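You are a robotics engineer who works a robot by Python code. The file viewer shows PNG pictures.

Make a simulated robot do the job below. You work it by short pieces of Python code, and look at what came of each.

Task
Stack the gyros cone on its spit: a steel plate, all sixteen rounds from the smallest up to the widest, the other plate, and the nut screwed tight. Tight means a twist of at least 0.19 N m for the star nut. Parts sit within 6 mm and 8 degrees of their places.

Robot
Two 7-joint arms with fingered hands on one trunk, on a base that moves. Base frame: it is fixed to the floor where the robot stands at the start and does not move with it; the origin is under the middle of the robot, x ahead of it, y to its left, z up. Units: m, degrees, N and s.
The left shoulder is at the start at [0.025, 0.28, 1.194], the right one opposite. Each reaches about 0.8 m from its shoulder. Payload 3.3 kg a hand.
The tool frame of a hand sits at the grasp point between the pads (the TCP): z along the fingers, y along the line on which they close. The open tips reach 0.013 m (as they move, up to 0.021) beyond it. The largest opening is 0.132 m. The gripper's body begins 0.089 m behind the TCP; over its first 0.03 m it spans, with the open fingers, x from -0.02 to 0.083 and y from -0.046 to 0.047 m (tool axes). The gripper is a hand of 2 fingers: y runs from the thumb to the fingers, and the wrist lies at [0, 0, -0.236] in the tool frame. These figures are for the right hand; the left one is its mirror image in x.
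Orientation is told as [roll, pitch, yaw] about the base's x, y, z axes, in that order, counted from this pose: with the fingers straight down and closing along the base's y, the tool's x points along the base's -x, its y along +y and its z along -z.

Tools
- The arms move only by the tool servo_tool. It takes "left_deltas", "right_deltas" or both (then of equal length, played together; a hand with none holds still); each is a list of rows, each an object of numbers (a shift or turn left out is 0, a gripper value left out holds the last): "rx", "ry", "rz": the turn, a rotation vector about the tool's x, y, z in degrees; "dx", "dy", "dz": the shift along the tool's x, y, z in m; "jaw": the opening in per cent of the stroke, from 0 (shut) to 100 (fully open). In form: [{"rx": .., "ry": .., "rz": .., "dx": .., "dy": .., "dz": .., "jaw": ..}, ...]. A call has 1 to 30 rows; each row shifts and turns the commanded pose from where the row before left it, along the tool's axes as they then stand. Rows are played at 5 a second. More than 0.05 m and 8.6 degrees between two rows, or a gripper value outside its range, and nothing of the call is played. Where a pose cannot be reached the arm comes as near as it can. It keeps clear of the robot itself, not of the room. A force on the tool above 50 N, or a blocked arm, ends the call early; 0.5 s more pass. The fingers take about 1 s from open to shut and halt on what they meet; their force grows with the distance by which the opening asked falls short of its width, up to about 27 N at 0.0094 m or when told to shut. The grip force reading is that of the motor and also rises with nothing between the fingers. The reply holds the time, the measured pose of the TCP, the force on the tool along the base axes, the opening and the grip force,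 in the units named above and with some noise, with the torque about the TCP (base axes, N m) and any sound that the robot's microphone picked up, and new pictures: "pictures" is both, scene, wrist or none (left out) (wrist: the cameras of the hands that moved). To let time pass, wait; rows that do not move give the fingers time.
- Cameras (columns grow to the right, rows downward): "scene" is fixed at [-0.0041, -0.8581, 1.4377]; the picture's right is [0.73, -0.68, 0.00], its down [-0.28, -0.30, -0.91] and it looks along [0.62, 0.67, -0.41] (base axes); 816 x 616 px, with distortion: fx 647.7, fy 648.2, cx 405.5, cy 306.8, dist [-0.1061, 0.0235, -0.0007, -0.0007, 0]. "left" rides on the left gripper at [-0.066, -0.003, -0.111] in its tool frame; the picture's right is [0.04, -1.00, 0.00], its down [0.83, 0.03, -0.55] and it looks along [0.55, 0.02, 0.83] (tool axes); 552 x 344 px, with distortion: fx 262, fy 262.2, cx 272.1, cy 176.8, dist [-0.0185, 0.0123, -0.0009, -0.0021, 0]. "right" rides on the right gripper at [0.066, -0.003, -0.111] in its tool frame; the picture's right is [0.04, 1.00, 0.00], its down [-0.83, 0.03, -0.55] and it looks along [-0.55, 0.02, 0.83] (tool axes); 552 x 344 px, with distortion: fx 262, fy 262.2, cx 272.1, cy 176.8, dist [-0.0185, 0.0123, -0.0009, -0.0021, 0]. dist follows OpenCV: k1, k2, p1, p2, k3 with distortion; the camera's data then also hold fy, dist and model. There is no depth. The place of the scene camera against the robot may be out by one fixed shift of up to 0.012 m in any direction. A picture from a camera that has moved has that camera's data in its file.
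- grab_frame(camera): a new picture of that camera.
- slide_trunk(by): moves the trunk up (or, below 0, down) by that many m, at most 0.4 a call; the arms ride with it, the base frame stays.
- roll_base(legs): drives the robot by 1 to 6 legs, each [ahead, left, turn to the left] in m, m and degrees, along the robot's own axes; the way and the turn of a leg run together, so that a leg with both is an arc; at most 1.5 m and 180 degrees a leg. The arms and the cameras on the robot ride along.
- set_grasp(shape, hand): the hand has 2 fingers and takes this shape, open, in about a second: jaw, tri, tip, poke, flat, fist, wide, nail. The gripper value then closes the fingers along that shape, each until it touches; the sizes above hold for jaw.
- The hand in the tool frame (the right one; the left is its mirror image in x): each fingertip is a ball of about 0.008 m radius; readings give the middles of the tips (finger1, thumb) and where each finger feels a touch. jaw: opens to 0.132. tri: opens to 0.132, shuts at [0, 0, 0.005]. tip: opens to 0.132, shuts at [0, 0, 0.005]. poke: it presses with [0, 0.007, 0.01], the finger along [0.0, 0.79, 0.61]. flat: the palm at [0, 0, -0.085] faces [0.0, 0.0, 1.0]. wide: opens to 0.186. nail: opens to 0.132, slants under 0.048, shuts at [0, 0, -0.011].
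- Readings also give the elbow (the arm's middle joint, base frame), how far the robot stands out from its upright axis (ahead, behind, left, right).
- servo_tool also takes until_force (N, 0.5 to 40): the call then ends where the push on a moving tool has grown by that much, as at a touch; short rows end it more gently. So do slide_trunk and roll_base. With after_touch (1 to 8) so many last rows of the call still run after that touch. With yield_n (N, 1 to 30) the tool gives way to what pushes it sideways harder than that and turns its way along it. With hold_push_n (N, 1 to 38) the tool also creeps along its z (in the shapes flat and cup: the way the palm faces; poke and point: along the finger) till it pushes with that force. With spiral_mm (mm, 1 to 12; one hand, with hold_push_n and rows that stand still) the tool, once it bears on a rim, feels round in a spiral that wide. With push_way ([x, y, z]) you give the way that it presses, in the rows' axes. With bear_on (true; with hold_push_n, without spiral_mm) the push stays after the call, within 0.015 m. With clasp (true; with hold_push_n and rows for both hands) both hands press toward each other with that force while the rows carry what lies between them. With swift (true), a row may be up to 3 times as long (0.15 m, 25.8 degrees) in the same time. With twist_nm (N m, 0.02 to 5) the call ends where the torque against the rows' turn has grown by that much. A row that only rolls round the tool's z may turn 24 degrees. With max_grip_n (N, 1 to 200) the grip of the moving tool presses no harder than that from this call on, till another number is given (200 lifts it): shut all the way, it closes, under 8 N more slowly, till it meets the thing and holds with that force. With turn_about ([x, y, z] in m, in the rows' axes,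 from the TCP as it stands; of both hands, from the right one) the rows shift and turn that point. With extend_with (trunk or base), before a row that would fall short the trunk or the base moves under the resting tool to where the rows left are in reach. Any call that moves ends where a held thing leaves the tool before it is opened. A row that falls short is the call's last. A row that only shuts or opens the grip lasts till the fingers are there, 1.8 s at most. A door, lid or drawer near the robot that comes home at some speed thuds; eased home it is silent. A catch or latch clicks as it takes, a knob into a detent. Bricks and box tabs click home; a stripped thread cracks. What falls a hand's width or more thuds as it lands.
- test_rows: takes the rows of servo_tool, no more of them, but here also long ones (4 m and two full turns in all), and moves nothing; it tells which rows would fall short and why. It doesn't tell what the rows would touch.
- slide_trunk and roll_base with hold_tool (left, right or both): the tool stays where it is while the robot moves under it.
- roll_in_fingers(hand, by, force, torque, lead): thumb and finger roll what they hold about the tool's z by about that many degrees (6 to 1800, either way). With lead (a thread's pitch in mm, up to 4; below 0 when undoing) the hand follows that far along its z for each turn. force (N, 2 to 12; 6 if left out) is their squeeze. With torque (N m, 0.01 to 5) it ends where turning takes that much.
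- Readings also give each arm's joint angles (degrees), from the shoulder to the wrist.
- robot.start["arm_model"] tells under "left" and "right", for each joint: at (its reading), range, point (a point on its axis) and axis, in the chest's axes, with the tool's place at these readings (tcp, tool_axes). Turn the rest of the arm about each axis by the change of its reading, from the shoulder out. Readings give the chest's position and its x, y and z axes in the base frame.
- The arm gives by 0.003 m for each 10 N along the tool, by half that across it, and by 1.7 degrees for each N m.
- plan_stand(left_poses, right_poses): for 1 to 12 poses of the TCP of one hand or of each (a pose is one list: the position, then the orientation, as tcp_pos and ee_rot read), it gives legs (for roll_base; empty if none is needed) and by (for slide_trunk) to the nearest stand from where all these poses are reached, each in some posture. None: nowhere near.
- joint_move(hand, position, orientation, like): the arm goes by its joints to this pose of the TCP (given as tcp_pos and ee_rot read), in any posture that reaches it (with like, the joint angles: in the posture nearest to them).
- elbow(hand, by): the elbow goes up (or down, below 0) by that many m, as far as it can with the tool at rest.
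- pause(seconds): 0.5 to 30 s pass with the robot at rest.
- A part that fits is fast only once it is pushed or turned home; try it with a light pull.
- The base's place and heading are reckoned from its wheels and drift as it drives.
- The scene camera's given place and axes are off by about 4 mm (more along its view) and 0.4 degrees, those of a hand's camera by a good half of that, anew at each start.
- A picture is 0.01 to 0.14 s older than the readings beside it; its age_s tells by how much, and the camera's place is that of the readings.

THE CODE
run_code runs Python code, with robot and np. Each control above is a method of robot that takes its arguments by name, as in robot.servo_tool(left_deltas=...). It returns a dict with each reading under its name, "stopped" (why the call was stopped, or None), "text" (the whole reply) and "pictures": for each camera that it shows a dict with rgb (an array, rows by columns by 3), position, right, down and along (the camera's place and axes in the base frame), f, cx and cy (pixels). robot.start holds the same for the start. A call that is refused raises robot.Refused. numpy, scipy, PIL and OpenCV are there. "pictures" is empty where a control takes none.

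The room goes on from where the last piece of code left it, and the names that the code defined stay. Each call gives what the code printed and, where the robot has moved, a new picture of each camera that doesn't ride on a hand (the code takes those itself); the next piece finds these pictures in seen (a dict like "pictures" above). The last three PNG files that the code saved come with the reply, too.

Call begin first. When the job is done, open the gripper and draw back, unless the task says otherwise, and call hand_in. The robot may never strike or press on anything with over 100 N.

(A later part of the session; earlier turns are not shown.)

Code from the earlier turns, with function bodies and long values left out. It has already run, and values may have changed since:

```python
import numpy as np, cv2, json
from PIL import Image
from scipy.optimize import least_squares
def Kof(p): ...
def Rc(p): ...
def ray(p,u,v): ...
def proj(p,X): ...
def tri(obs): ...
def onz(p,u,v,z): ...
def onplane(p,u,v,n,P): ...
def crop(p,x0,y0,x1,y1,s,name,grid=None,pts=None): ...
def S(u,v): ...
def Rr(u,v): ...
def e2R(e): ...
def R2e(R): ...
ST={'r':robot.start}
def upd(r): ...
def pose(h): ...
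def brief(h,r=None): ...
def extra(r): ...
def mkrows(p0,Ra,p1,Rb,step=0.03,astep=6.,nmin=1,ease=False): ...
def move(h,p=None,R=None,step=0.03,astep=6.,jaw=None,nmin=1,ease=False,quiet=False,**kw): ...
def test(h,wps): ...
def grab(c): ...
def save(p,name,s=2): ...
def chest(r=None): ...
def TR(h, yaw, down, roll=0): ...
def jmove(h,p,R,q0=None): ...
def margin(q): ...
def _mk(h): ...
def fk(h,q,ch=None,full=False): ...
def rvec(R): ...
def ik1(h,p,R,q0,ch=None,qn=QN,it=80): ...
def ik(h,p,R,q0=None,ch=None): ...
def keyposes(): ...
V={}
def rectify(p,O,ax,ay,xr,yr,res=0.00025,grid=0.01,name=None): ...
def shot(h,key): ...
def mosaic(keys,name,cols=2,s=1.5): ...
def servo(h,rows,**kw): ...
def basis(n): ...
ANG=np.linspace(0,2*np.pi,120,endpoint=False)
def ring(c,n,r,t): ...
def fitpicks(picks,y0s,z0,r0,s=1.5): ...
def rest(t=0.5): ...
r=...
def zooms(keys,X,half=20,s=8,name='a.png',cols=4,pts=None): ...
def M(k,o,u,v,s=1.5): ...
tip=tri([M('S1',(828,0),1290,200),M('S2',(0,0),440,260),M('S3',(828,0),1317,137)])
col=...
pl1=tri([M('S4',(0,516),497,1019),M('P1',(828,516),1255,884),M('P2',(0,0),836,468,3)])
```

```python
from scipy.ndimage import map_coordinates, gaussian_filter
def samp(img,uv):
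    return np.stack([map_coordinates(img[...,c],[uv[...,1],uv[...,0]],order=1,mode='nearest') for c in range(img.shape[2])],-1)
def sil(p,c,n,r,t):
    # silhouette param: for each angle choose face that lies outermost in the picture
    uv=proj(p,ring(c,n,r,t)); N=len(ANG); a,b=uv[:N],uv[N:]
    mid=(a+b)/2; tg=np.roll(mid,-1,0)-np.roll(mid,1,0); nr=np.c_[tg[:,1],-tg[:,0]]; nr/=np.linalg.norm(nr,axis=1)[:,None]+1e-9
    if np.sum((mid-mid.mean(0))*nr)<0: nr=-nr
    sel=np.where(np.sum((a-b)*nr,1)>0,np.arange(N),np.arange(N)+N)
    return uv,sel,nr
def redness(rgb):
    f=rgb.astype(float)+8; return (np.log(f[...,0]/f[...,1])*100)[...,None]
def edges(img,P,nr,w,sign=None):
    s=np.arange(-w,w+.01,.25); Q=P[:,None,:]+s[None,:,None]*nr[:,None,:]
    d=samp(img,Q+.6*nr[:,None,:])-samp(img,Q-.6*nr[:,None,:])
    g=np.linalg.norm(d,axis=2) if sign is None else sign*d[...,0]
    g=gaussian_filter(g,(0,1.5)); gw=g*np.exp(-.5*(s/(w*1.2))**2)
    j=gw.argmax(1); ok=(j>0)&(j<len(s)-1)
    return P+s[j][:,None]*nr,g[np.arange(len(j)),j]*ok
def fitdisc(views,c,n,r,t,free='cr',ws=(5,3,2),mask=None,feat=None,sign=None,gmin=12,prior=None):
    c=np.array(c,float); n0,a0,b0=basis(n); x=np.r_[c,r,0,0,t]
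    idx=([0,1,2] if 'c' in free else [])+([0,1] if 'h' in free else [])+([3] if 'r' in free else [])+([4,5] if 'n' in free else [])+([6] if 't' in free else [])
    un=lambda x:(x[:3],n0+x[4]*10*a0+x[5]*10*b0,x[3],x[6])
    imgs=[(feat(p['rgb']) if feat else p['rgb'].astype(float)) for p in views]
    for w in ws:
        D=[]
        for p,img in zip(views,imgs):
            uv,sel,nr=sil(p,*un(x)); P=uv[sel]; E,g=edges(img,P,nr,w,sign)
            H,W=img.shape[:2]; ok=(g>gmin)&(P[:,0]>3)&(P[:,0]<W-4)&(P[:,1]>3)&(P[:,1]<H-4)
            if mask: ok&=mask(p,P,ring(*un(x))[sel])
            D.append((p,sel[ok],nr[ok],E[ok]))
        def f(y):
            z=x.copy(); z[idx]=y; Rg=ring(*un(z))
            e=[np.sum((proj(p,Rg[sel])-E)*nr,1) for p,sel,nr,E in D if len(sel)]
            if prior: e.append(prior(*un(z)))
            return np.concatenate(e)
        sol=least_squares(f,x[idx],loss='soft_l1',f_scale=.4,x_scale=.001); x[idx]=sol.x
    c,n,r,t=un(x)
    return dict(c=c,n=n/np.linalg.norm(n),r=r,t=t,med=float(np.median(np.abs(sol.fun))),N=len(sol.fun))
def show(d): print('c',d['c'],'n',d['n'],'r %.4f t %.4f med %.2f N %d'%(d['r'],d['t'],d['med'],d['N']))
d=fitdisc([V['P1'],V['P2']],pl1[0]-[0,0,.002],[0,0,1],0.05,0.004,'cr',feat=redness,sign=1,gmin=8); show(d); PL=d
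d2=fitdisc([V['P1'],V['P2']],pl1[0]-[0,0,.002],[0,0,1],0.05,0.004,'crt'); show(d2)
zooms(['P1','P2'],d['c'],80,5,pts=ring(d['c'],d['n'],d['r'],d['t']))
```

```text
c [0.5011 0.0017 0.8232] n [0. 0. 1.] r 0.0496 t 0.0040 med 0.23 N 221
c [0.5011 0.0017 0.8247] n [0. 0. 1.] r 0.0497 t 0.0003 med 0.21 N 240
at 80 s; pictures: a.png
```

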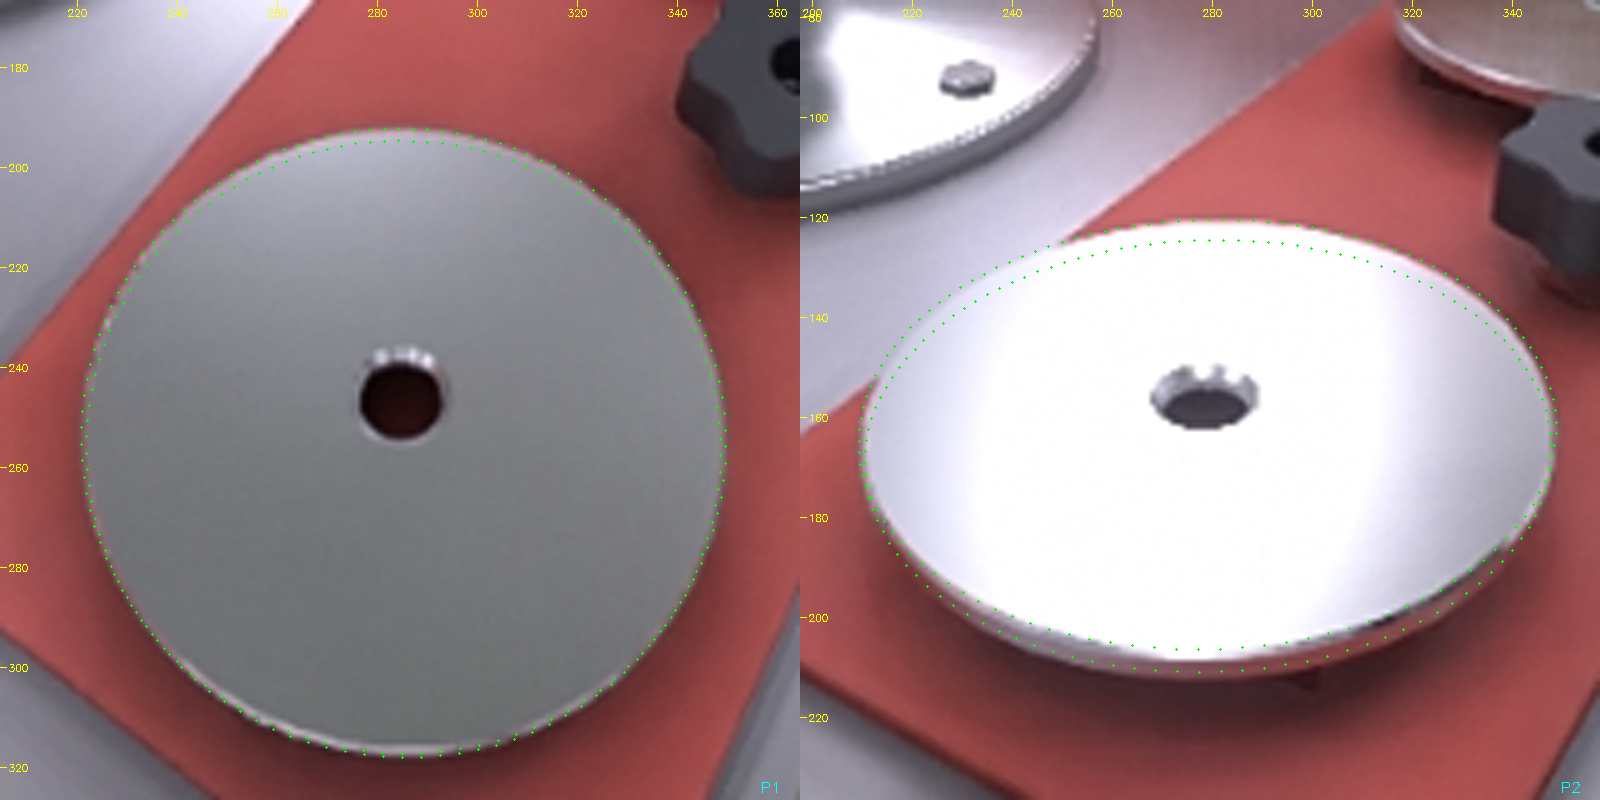

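```python
def go(h,p,R=None,tol=0.0006,tries=2,**kw):
    if R is None: R=pose(h)[1]
    r=move(h,p,R,quiet=True,**kw)
    if r['stopped'] or 'out of reach' in r['text']: brief(h); extra(r); return False
    for i in range(tries):
        rest(); pp,RR=pose(h)
        if np.linalg.norm(pp-p)<tol and np.degrees(np.linalg.norm(rvec(RR@R.T)))<0.35: break
        r=move(h,p,R,quiet=True)
        if r['stopped'] or 'out of reach' in r['text']: brief(h); extra(r); return False
    brief(h); return True
def tips(h):
    p,R=pose(h); return np.array(ST['r'][h+'_fingertips'])@R.T+p
RP=TR('left',-55,20)
PP=np.array([0.5011,0.0017,0])
go('left',PP-RP[:,2]*[1,1,0]*0.005+[0,0,0.85],RP,jaw=15,nmin=5)
r=move('left',pose('left')[0]-[0,0,0.022],RP,step=0.001,until_force=1.5); print(tips('left'))
r=rest(); brief('left'); extra(r); print(tips('left'))
shot('left','P3'); save(V['P3'],'l.png')
```

```text
left t 83.7 p [0.4982, 0.0053, 0.8503] e [0.1, -69.7, -55.2] F [0.0, -0.4, -0.2] T [0.01, -0.04, -0.01] w 0.02 g 0.2 q [13.1, 35.0, -46.8, 93.2, -16.4, 1.0, 119.0] stop None
STOPPED stopped in row 20 (left hand): the force on the tool changed by as much as was asked; the commanded pose now lies on the row's line, as far along as the tool got
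left t 88.1 p [0.497, 0.0061, 0.8319] e [0.2, -70.2, -55.3] F [-0.2, 0.2, 1.9] T [-0.03, 0.03, 0.04] w 0.0201 g 0.0 q [12.8, 33.3, -47.4, 88.4, -15.6, 4.6, 116.6] stop stopped in row 20 (left hand): the force on the tool changed by as much as was asked; the commanded pose now lies on the row's line, as far along as the tool got
   | left_touch: [-, [0.0057, -0.02, 0.0134]]
   | left joints allow a turn about the tool's z of: [330.0, -100.0]
   | stopped in row 20 (left hand): the force on the tool changed by as much as was asked; the commanded pose now lies on the row's line, as far along as the tool got
[[ 0.5151  0.0126  0.8304]
 [ 0.4851 -0.0083  0.8304]]
left t 88.6 p [0.4975, 0.0062, 0.8319] e [0.1, -70.2, -55.2] F [-0.8, 1.3, 3.5] T [-0.08, 0.03, -0.01] w 0.0203 g 0.1 q [12.9, 33.2, -47.4, 88.3, -15.7, 4.7, 116.7] stop None
   | left_mean force: [-0.55, 0.36, 2.25]
   | left_touch: [-, [0.0048, -0.021, 0.0135]]
   | right_mean force: [0.01, -0.2, -0.12]
[[ 0.514   0.0129  0.8299]
 [ 0.4845 -0.0094  0.8301]]
at 89 s; pictures: scene, l.png
```

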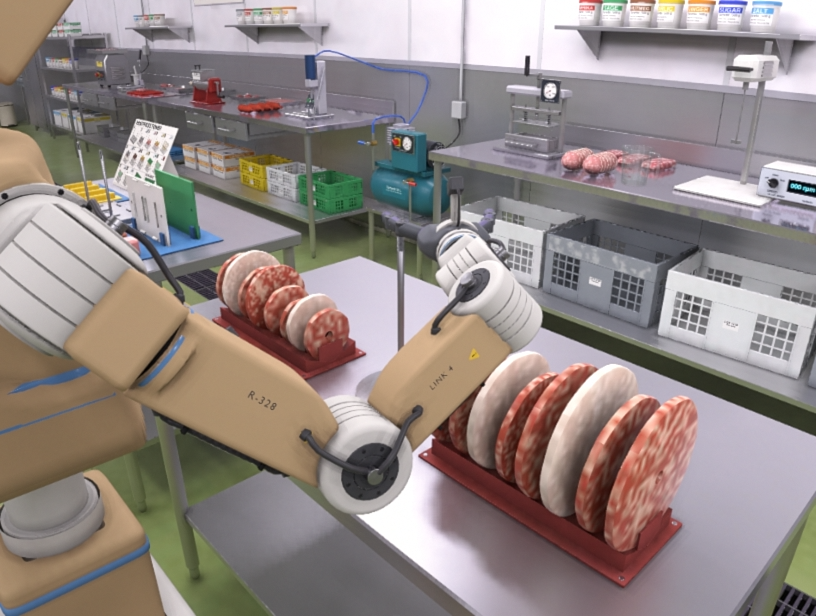

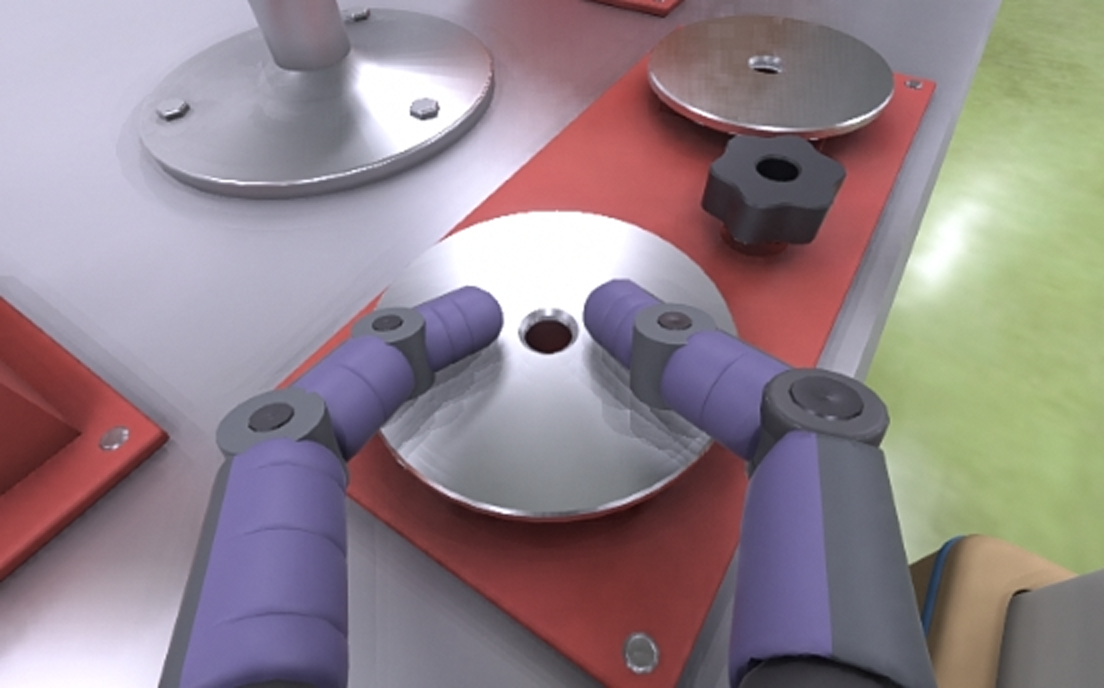

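```python
d=fitdisc([V['P3']],PL['c']*[1,1,0]+[0,0,0.8220],[0,0,1],0.0497,0.004,'h',feat=redness,sign=1,gmin=8); show(d)
print(onz(*M('P3',(0,0),548,330,2),0.8238))
PP=np.array([0.5012,0.0012,0.8215])
go('left',PP-RP[:,2]*0.005+[0,0,0.025],RP)
move('left',jaw=86,nmin=5,quiet=True)
go('left',PP-RP[:,2]*0.005,RP,step=0.008,tol=0.0004,tries=3); print(tips('left'))
shot('left','P4'); save(V['P4'],'l.png')
```

```text
c [0.501 0.002 0.822] n [0. 0. 1.] r 0.0497 t 0.0040 med 0.23 N 85
[0.5009 0.0019 0.8238]
left t 92.3 p [0.498, 0.0043, 0.8486] e [0.2, -69.9, -55.2] F [0.0, 0.3, -0.2] T [0.03, 0.02, -0.02] w 0.0203 g 0.1 q [12.8, 34.5, -46.4, 92.6, -16.5, 1.5, 118.3] stop None
left t 99.0 p [0.4986, 0.0055, 0.8248] e [-0.7, -70.2, -54.1] F [0.3, 0.2, 0.4] T [0.02, -0.03, 0.0] w 0.114 g 0.0 q [12.5, 32.0, -47.1, 86.2, -15.5, 5.6, 115.6] stop None
[[ 0.5547  0.0388  0.8227]
 [ 0.4485 -0.036   0.8236]]
at 99 s; pictures: scene, l.png
```

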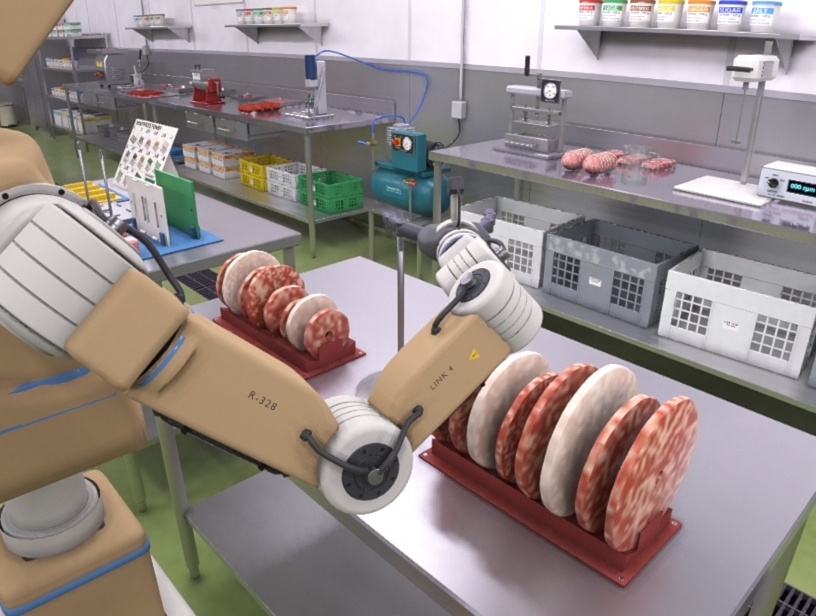

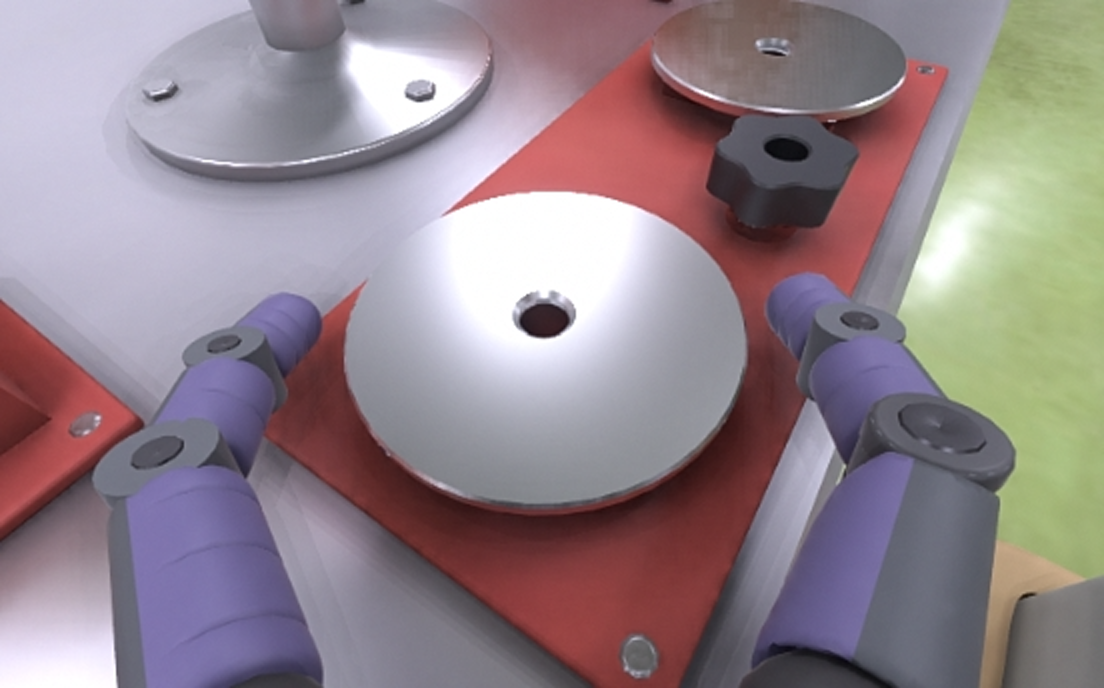

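```python
def shift(h,d,n=1,**kw):
    R=pose(h)[1]; v=R.T@np.array(d,float)/n
    return servo(h,[dict(dx=float(v[0]),dy=float(v[1]),dz=float(v[2])) for i in range(n)],**kw)
rest();brief('left')
for i in range(2):
    shift('left',[0,0,-0.0008]); brief('left'); rest(); brief('left'); print(tips('left'))
```

```text
left t 99.5 p [0.4987, 0.0055, 0.8248] e [-0.7, -70.2, -54.1] F [-1.1, 0.0, -0.6] T [-0.01, -0.01, 0.01] w 0.114 g 0.0 q [12.5, 32.0, -47.1, 86.2, -15.5, 5.6, 115.6] stop None
left t 100.0 p [0.4986, 0.0052, 0.8216] e [-0.6, -70.3, -54.2] F [0.3, -0.2, 0.4] T [0.02, -0.01, 0.0] w 0.114 g 0.1 q [12.5, 31.9, -47.1, 85.8, -15.5, 6.0, 115.5] stop None
left t 100.5 p [0.4986, 0.0051, 0.8216] e [-0.6, -70.2, -54.0] F [-0.1, -0.3, -0.4] T [0.01, 0.01, 0.0] w 0.114 g 0.1 q [12.5, 31.9, -47.2, 85.8, -15.5, 5.9, 115.5] stop None
[[ 0.5546  0.0386  0.8195]
 [ 0.4486 -0.0366  0.8204]]
left t 101.0 p [0.4982, 0.0051, 0.8212] e [-0.8, -70.3, -54.1] F [-0.2, -0.7, 0.5] T [0.02, -0.01, 0.02] w 0.114 g 0.1 q [12.4, 31.9, -47.2, 85.8, -15.5, 6.0, 115.4] stop None
left t 101.5 p [0.4994, 0.0061, 0.8221] e [-0.7, -70.2, -54.1] F [0.0, -0.5, 0.1] T [-0.01, -0.04, -0.02] w 0.114 g 0.1 q [12.6, 31.7, -47.2, 85.4, -15.5, 6.1, 115.4] stop None
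[[ 0.5555  0.0394  0.82  ]
 [ 0.4493 -0.0354  0.8209]]
at 102 s; pictures: scene
```

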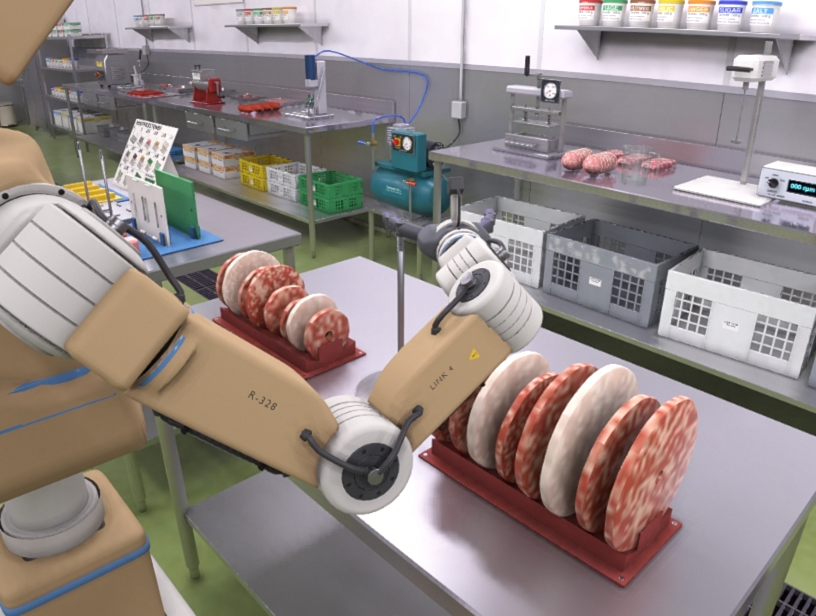

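```python
def grip(h,jaw,n=1,**kw):
    r=servo(h,[dict(jaw=jaw)]+[dict() for i in range(n-1)],**kw); brief(h); extra(r); return r
grip('left',78,2)
grip('left',0,4,max_grip_n=20)
shift('left',[0,0,0.02],4); r=rest(1.0); brief('left'); extra(r)
shot('left','P5'); save(V['P5'],'l.png')
```

```text
left t 102.8 p [0.4989, 0.0059, 0.8218] e [-0.7, -70.2, -54.1] F [-0.5, 0.0, 0.0] T [-0.01, -0.02, -0.01] w 0.1017 g 0.1 q [12.5, 31.7, -47.2, 85.5, -15.5, 6.1, 115.4] stop None
   | left_mean force: [-0.4, -0.3, -0.19]
   | right_mean force: [-0.19, 0.14, -0.26]
   | left joints allow a turn about the tool's z of: [330.0, -100.0]
left t 104.4 p [0.4989, 0.0059, 0.8218] e [-0.5, -70.2, -54.1] F [-0.9, -0.9, 0.6] T [-0.03, 0.0, 0.05] w 0.0899 g 20.1 q [12.5, 31.7, -47.2, 85.5, -15.4, 6.1, 115.3] stop None
   | left_mean force: [0.17, -0.12, 0.04]
   | left_touch: [[0.0005, 0.0482, 0.0046], [0.0002, -0.0496, 0.0034]]
   | right_mean force: [0.12, -0.21, -0.05]
   | left joints allow a turn about the tool's z of: [330.0, -100.0]
left t 106.5 p [0.4986, 0.0058, 0.8422] e [-0.7, -70.3, -54.0] F [0.6, 0.0, -2.7] T [0.04, 0.03, 0.02] w 0.0899 g 20.0 q [12.2, 33.5, -45.9, 90.9, -16.4, 2.6, 117.4] stop None
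   | left_mean force: [0.09, -0.12, -2.69]
   | left_touch: [[-0.0003, 0.0477, 0.0054], [-0.0001, -0.0495, 0.0032]]
   | right_mean force: [0.04, 0.11, -0.15]
at 107 s; pictures: scene, l.png
```

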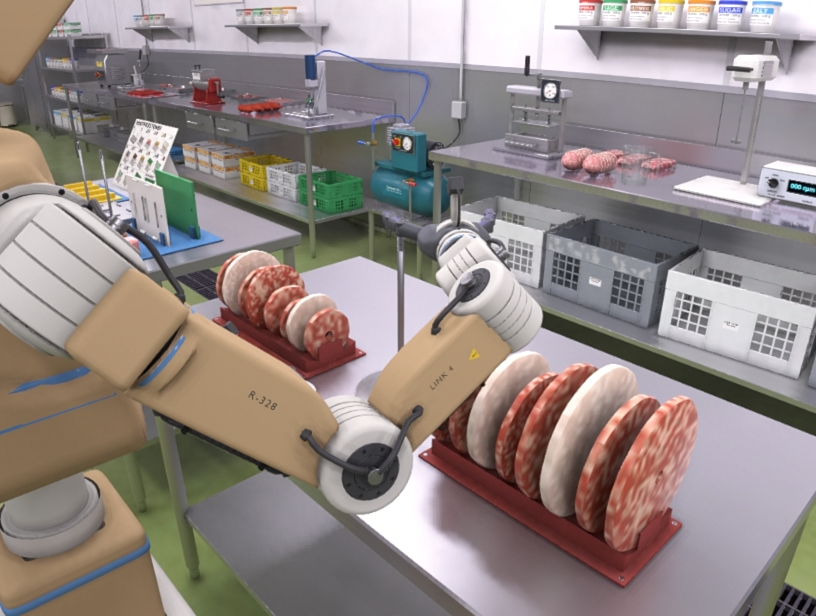

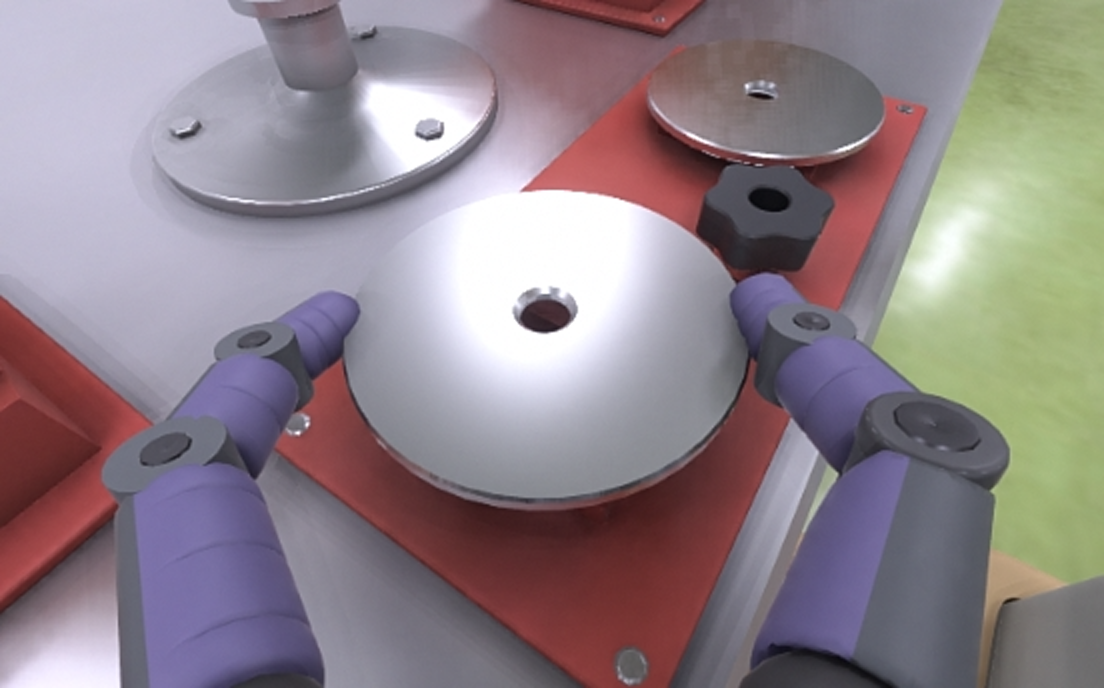

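```python
p,R=pose('left'); hole_w=onz(*M('P5',(0,0),546,309,2),0.8238+p[2]-0.8218); HT=R.T@(hole_w-p); print(hole_w,HT)
SP=np.array([0.6915,-0.0825,1.121])
cp,cR=chest()
for dz in [0,-0.05]:
  for hd in [-25,-35]:
    for z in [0.86,1.14]: print(dz,hd,z,ik('left',[0.69,-0.08,z],TR('left',hd,20),None,(cp+[0,0,dz],cR)))
move('left',[0.52,0.0,0.95],TR('left',-50,20),step=0.02,ease=True)
move('left',[0.60,-0.02,1.15],TR('left',-35,20),step=0.025,ease=True)
```

```text
[0.5003 0.0019 0.8442] [-0.0033 -0.0009  0.0033]
0 -25 0.86 (array([ 28.1, -13.5, -21.2,  46.8,   0.4,  -7.1,  88.4]), 0.0, 0.0)
0 -25 1.14 (array([ 42.2,  -7.6, -28.2,  92. ,  -7.3, -62. , 109. ]), 0.0, 0.0)
0 -35 0.86 (array([ 33. ,  -6.9, -25. ,  43.3, -12.4,  -4.3,  94.8]), 0.0, 0.0)
0 -35 1.14 (array([ 51.6,   4.6, -30.7,  88.1, -38. , -48.6, 140.8]), 0.0, 0.0)
-0.05 -25 0.86 (array([ 25.7, -11.2, -24.5,  62.7,   1.4, -20. ,  90.9]), 0.0, 0.0)
-0.05 -25 1.14 (array([ 46.6, -12.7, -22.4,  92.7,  -8.8, -69.1, 105.2]), 0.0, 0.0)
-0.05 -35 0.86 (array([ 30.8,  -3.4, -27.6,  60.3, -12.9, -16.7, 100.9]), 0.0, 0.0)
-0.05 -35 1.14 (array([ 63.1,   7.7, -35.5,  87.3, -47.6, -47.7, 158. ]), 0.0, 0.0)
left t 108.6 p [0.5214, -0.001, 0.9488] e [0.2, -69.7, -50.5] F [-0.6, -0.3, -3.2] T [0.02, 0.01, -0.01] w 0.0898 g 20.2 q [17.1, 37.5, -41.4, 112.2, -21.2, -18.3, 131.8] stop None
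   | left_touch: [[0.0006, 0.0482, 0.0052], [0.0001, -0.0501, 0.0032]]
   | left joints allow a turn about the tool's z of: [320.0, -60.0]
left t 112.6 p [0.5986, -0.0206, 1.1503] e [0.5, -70.3, -35.6] F [-0.2, 0.1, -3.3] T [-0.03, 0.02, -0.01] w 0.0896 g 20.4 q [44.3, 10.5, -17.4, 118.3, -75.8, -55.7, 173.6] stop None
   | left_touch: [[0.0005, 0.0487, 0.0042], [0.0001, -0.0505, 0.0034]]
   | left joints allow a turn about the tool's z of: [360.0, 0.0]
at 113 s; pictures: scene
```

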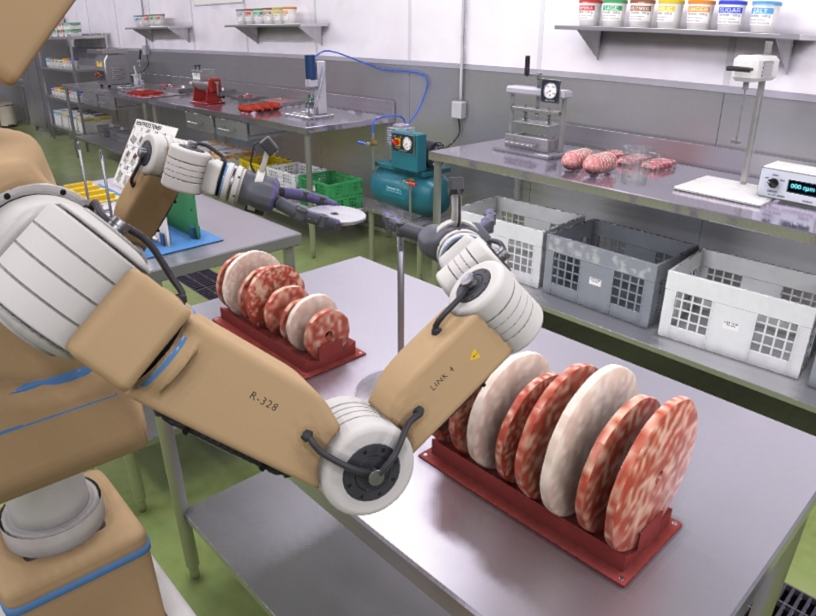

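```python
rest(); shot('left','S5')
RS=TR('left',-35,20)
go('left',SP+[0,0,0.022]-RS@HT,RS,step=0.015,tol=0.001,ease=True)
shot('left','S6'); shot('right','O2')
mosaic(['S5','S6','O2'],'l.png')
```

```text
left t 118.1 p [0.6877, -0.0789, 1.1398] e [-0.3, -69.8, -34.5] F [-0.8, -0.3, -3.3] T [0.02, 0.0, 0.04] w 0.0895 g 20.4 q [49.6, 2.9, -27.1, 90.3, -39.7, -51.1, 138.9] stop None
at 118 s; pictures: scene, l.png
```

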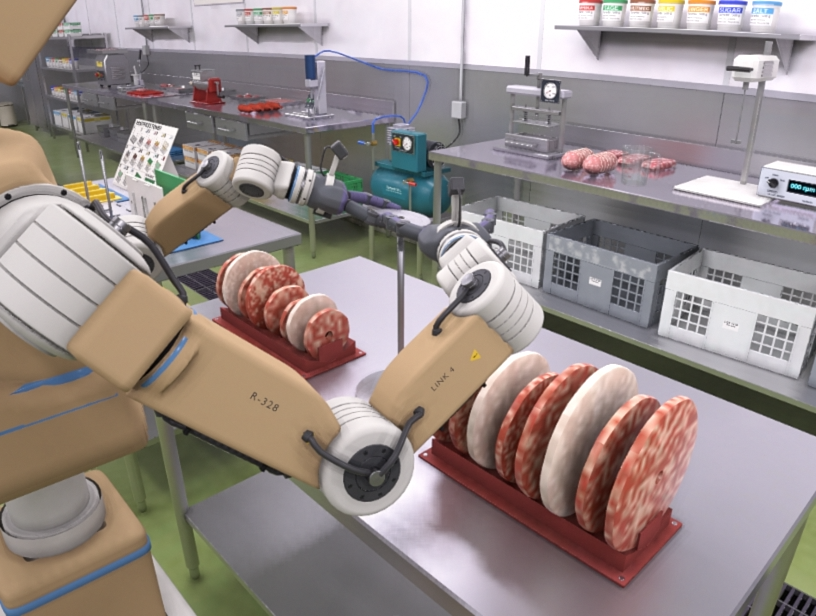

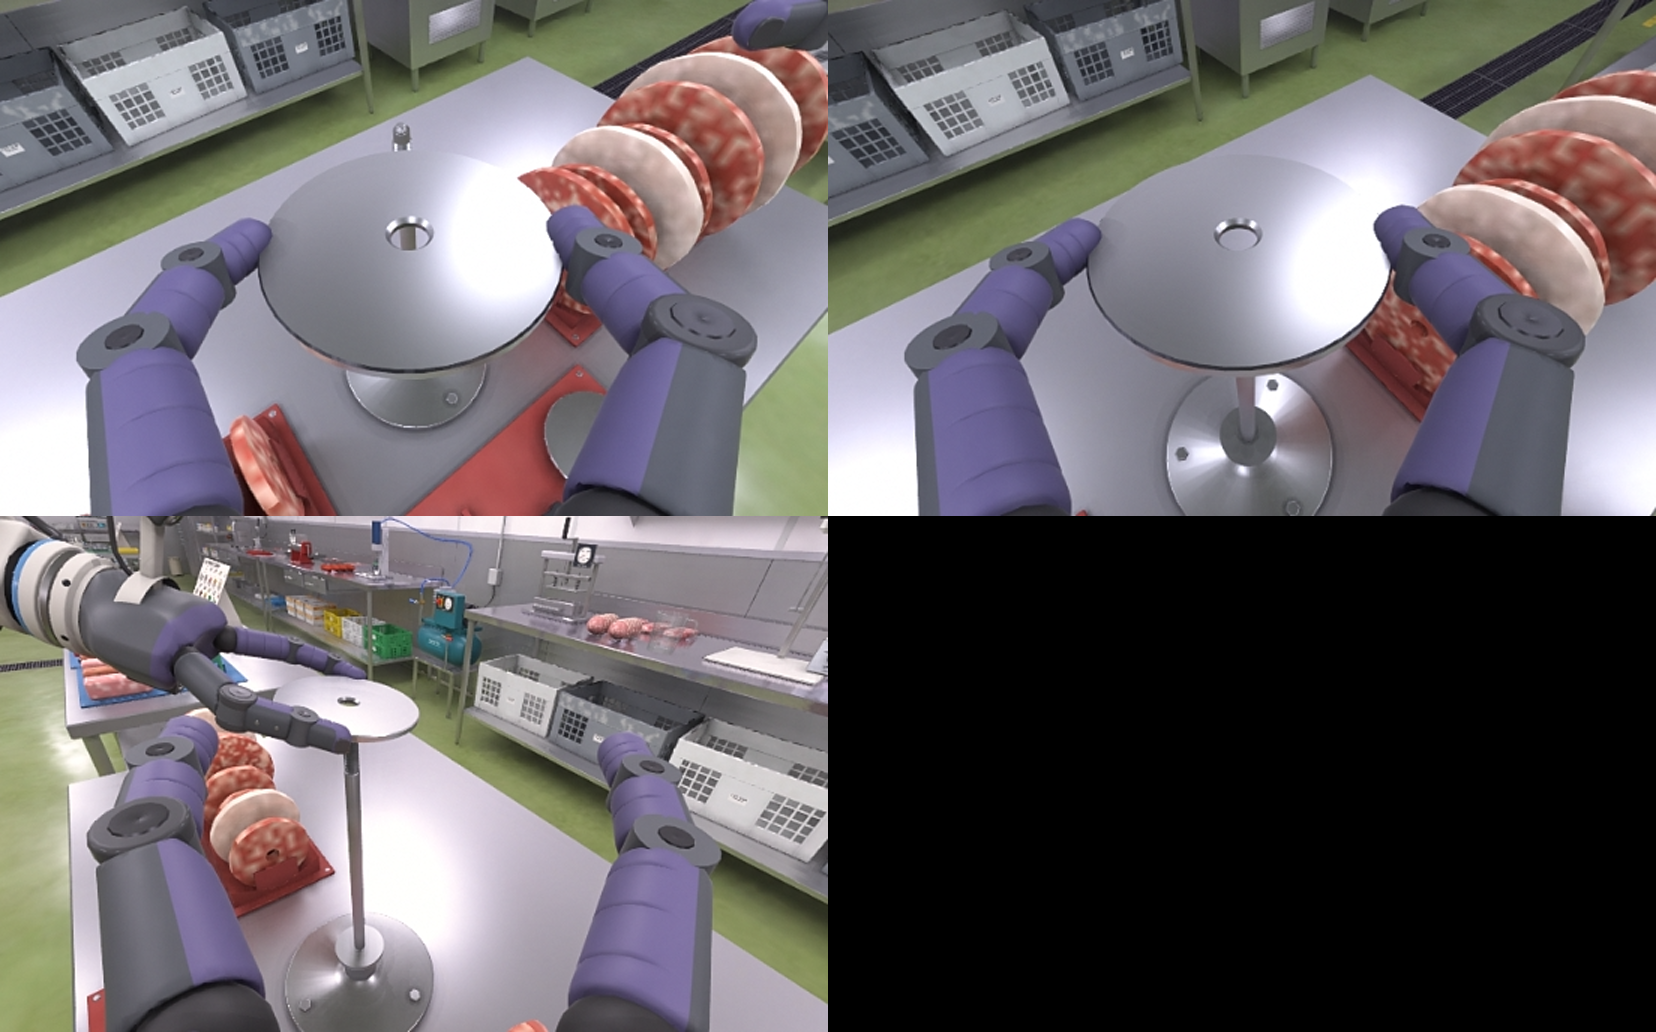

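```python
p,R=pose('left')
line=[SP*[1,1,0]+[0,0,z] for z in np.arange(0.86,1.16,0.005)]
zooms(['S5'],SP,20,12,'a.png',pts=[SP])
zooms(['S6','O2'],p+R@HT-[0,0,0.02],40,9,'b.png',pts=line+[p+R@HT])
zooms(['S6','O2'],SP*[1,1,0]+[0,0,0.86],40,9,'c.png',pts=line)
d=fitdisc([V['S6'],V['O2']],p+R@HT-[0,0,0.002],[0,0,1],0.0497,0.004,'cn',ws=(8,5,3,2)); show(d)
```

```text
c [ 0.6924 -0.0809  1.1401] n [ 0.1369 -0.0344  0.99  ] r 0.0497 t 0.0040 med 0.63 N 178
at 118 s; pictures: a.png, b.png, c.png
```

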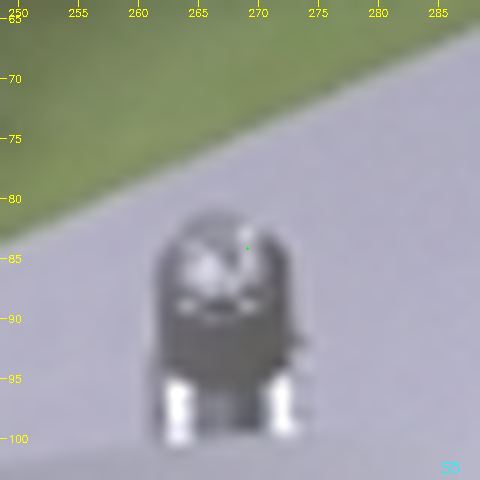

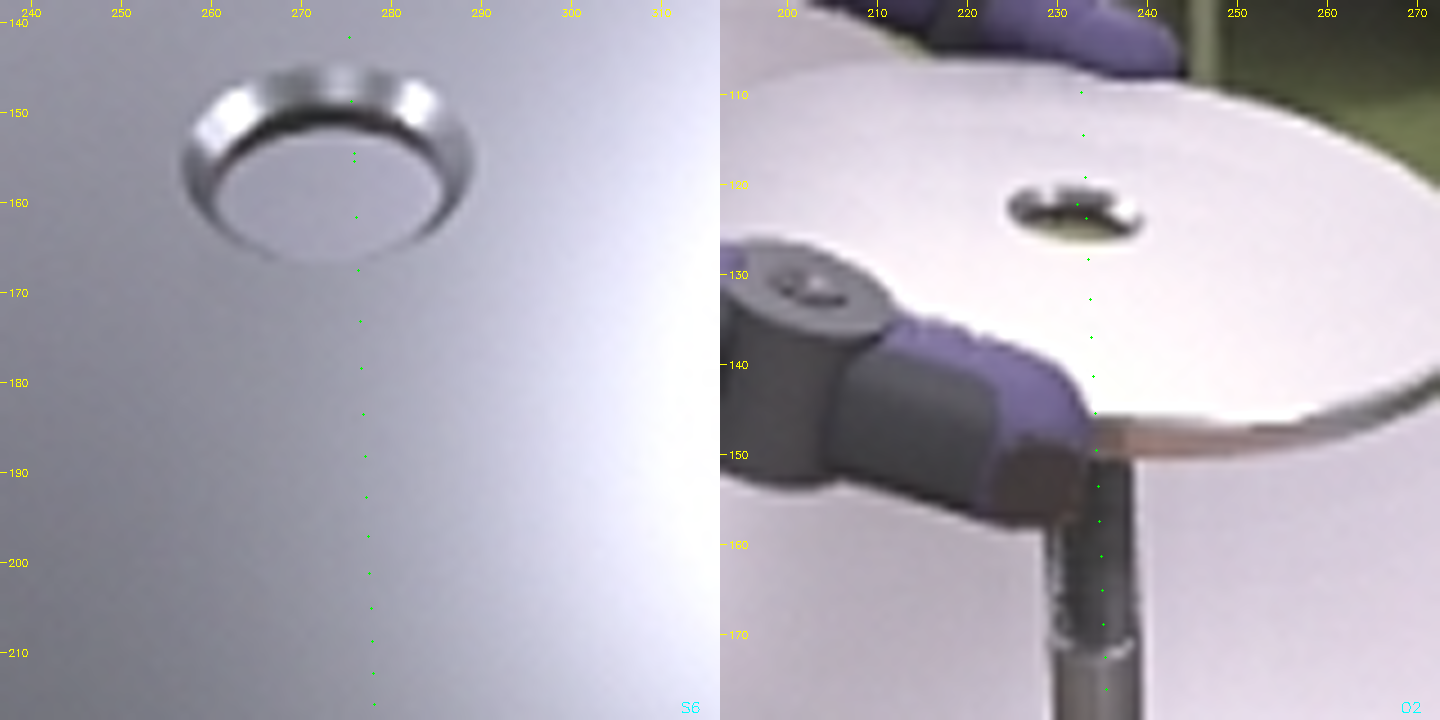

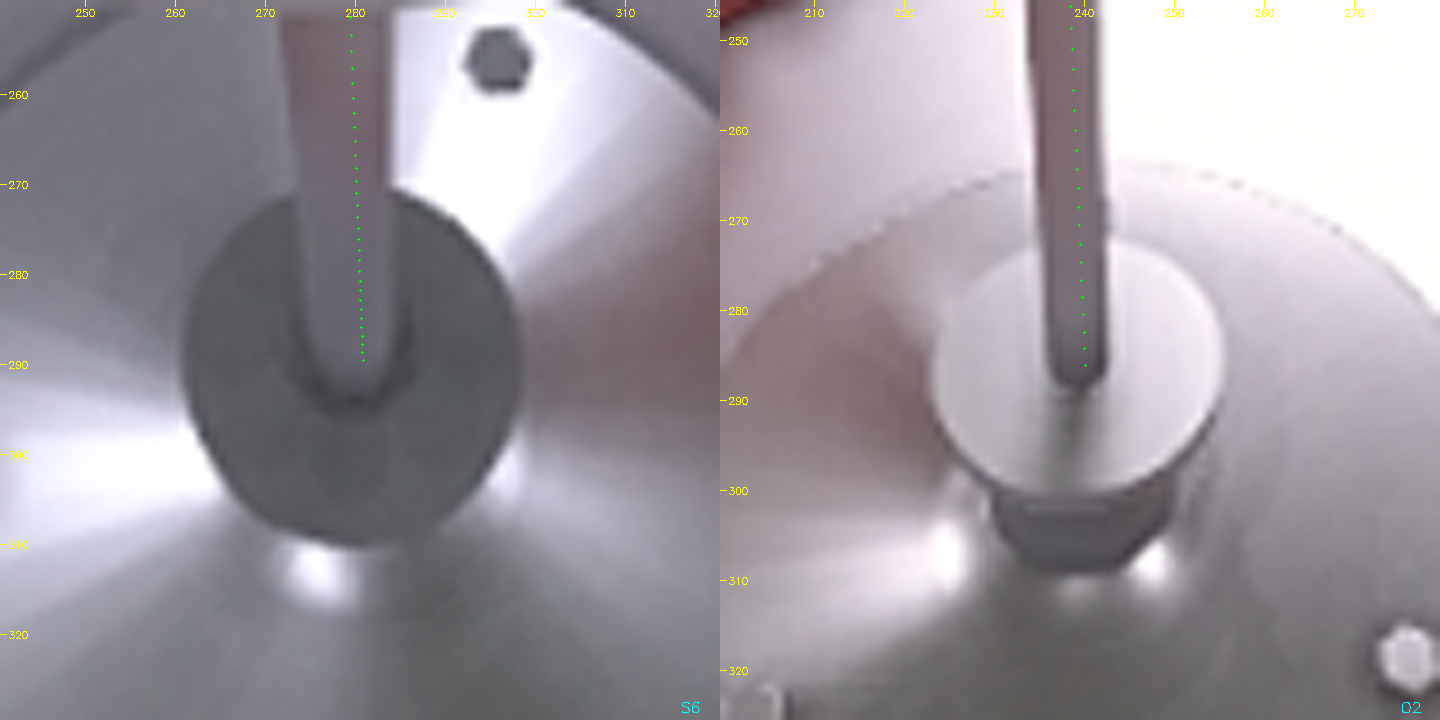

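```python
SP=np.array([0.6917,-0.0806,1.121])
p,R=pose('left'); HT=R.T@(np.array([0.6917,-0.0807,1.141])-p); print(HT)
RS=TR('left',-35,13)
move('left',SP+[0,0,0.012]-RS@HT,RS,step=0.004,astep=2)
r=move('left',SP+[0,0,-0.03]-RS@HT,RS,step=0.003,until_force=3)
rest(); brief('left'); shot('left','S7'); shot('right','O3'); mosaic(['S7','O3'],'l.png')
```

```text
[-0.0026  0.0008  0.0036]
left t 119.4 p [0.6876, -0.0789, 1.1308] e [0.1, -77.0, -35.5] F [0.1, 1.0, -3.9] T [0.0, 0.02, -0.06] w 0.0893 g 19.9 q [44.3, 6.7, -32.9, 92.6, -24.7, -42.1, 131.0] stop None
   | left_touch: [[-0.0002, 0.0484, 0.005], [0.0007, -0.0504, 0.0029]]
   | left joints allow a turn about the tool's z of: [360.0, -60.0]
left t 122.7 p [0.6886, -0.0802, 1.0891] e [0.0, -76.9, -34.7] F [-0.9, 0.4, -3.2] T [0.04, -0.02, -0.01] w 0.0894 g 20.4 q [39.9, 6.9, -35.6, 90.0, -17.3, -37.4, 125.0] stop None
   | left_touch: [[0.0005, 0.0472, 0.0044], [0.0005, -0.05, 0.0029]]
   | left joints allow a turn about the tool's z of: [360.0, -60.0]
left t 123.2 p [0.6885, -0.0804, 1.0891] e [0.1, -76.9, -34.8] F [0.2, 0.9, -3.2] T [0.04, 0.03, 0.02] w 0.0894 g 19.9 q [39.9, 6.9, -35.6, 90.0, -17.3, -37.4, 125.0] stop None
at 123 s; pictures: scene, l.png
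```

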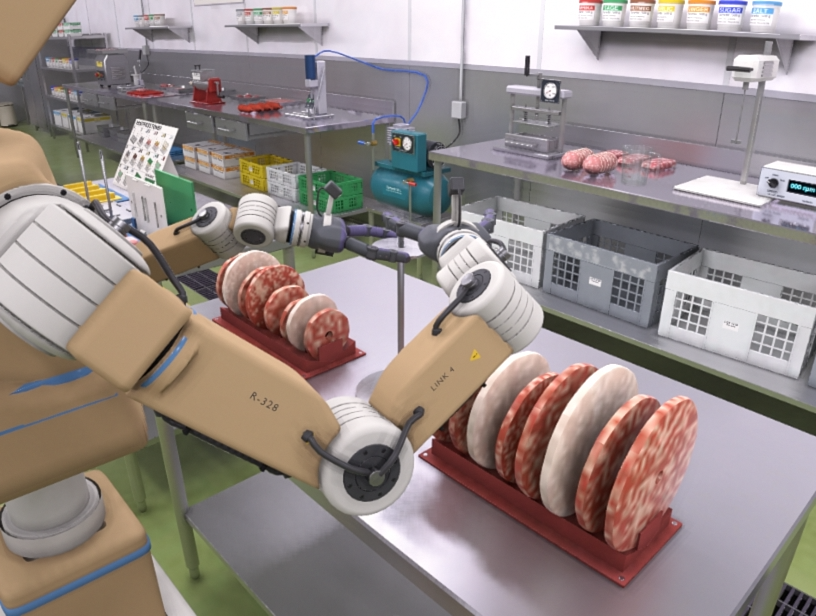

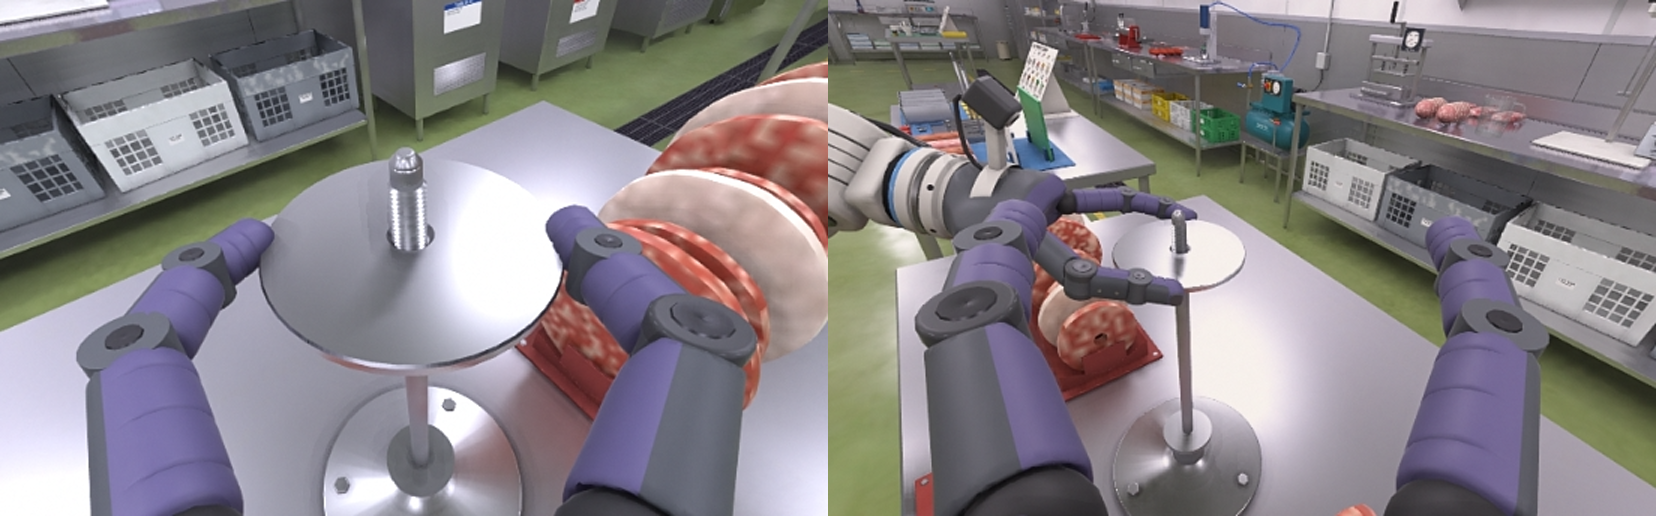

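```python
p,R=pose('left')
r=move('left',[0.689,-0.0795,0.90],RS,step=0.008,until_force=6)
if not r['stopped']:
    r=move('left',[0.689,-0.0795,0.85],RS,step=0.003,until_force=4)
r=rest(); brief('left'); extra(r); shot('left','S8'); shot('right','O4'); mosaic(['S8','O4'],'l.png')
```

```text
left t 131.3 p [0.6889, -0.0797, 0.9002] e [0.1, -77.0, -34.8] F [-1.4, 0.7, -2.4] T [-0.01, -0.02, 0.03] w 0.0893 g 20.1 q [32.1, 1.0, -41.3, 55.5, -2.9, -2.3, 110.7] stop None
   | left_touch: [[0.0, 0.0481, 0.0047], [0.0005, -0.0497, 0.0032]]
   | left joints allow a turn about the tool's z of: [360.0, -70.0]
STOPPED stopped in row 14 (left hand): the force on the tool changed by as much as was asked; the commanded pose now lies on the row's line, as far along as the tool got
left t 134.6 p [0.6886, -0.0799, 0.8651] e [-0.3, -77.2, -34.7] F [-3.5, 0.4, -1.0] T [-0.06, 0.04, 0.04] w 0.0889 g 19.9 q [34.2, -2.8, -41.1, 41.1, -2.4, 8.2, 109.0] stop stopped in row 14 (left hand): the force on the tool changed by as much as was asked; the commanded pose now lies on the row's line, as far along as the tool got
   | left_touch: [[0.0001, 0.0481, 0.005], [0.0001, -0.051, 0.0031]]
   | left joints allow a turn about the tool's z of: [360.0, -70.0]
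   | stopped in row 14 (left hand): the force on the tool changed by as much as was asked; the commanded pose now lies on the row's line, as far along as the tool got
left t 135.1 p [0.6887, -0.0799, 0.8651] e [-0.4, -77.1, -34.7] F [-2.9, 1.8, -1.4] T [-0.02, 0.01, -0.01] w 0.0889 g 19.9 q [34.3, -2.9, -41.1, 41.0, -2.4, 8.3, 109.1] stop None
   | left_mean force: [-3.34, 1.94, -0.94]
   | left_touch: [[0.0003, 0.0482, 0.0048], [0.0002, -0.0516, 0.0029]]
   | right_mean force: [-0.15, -0.04, -0.46]
at 135 s; pictures: scene, l.png
```

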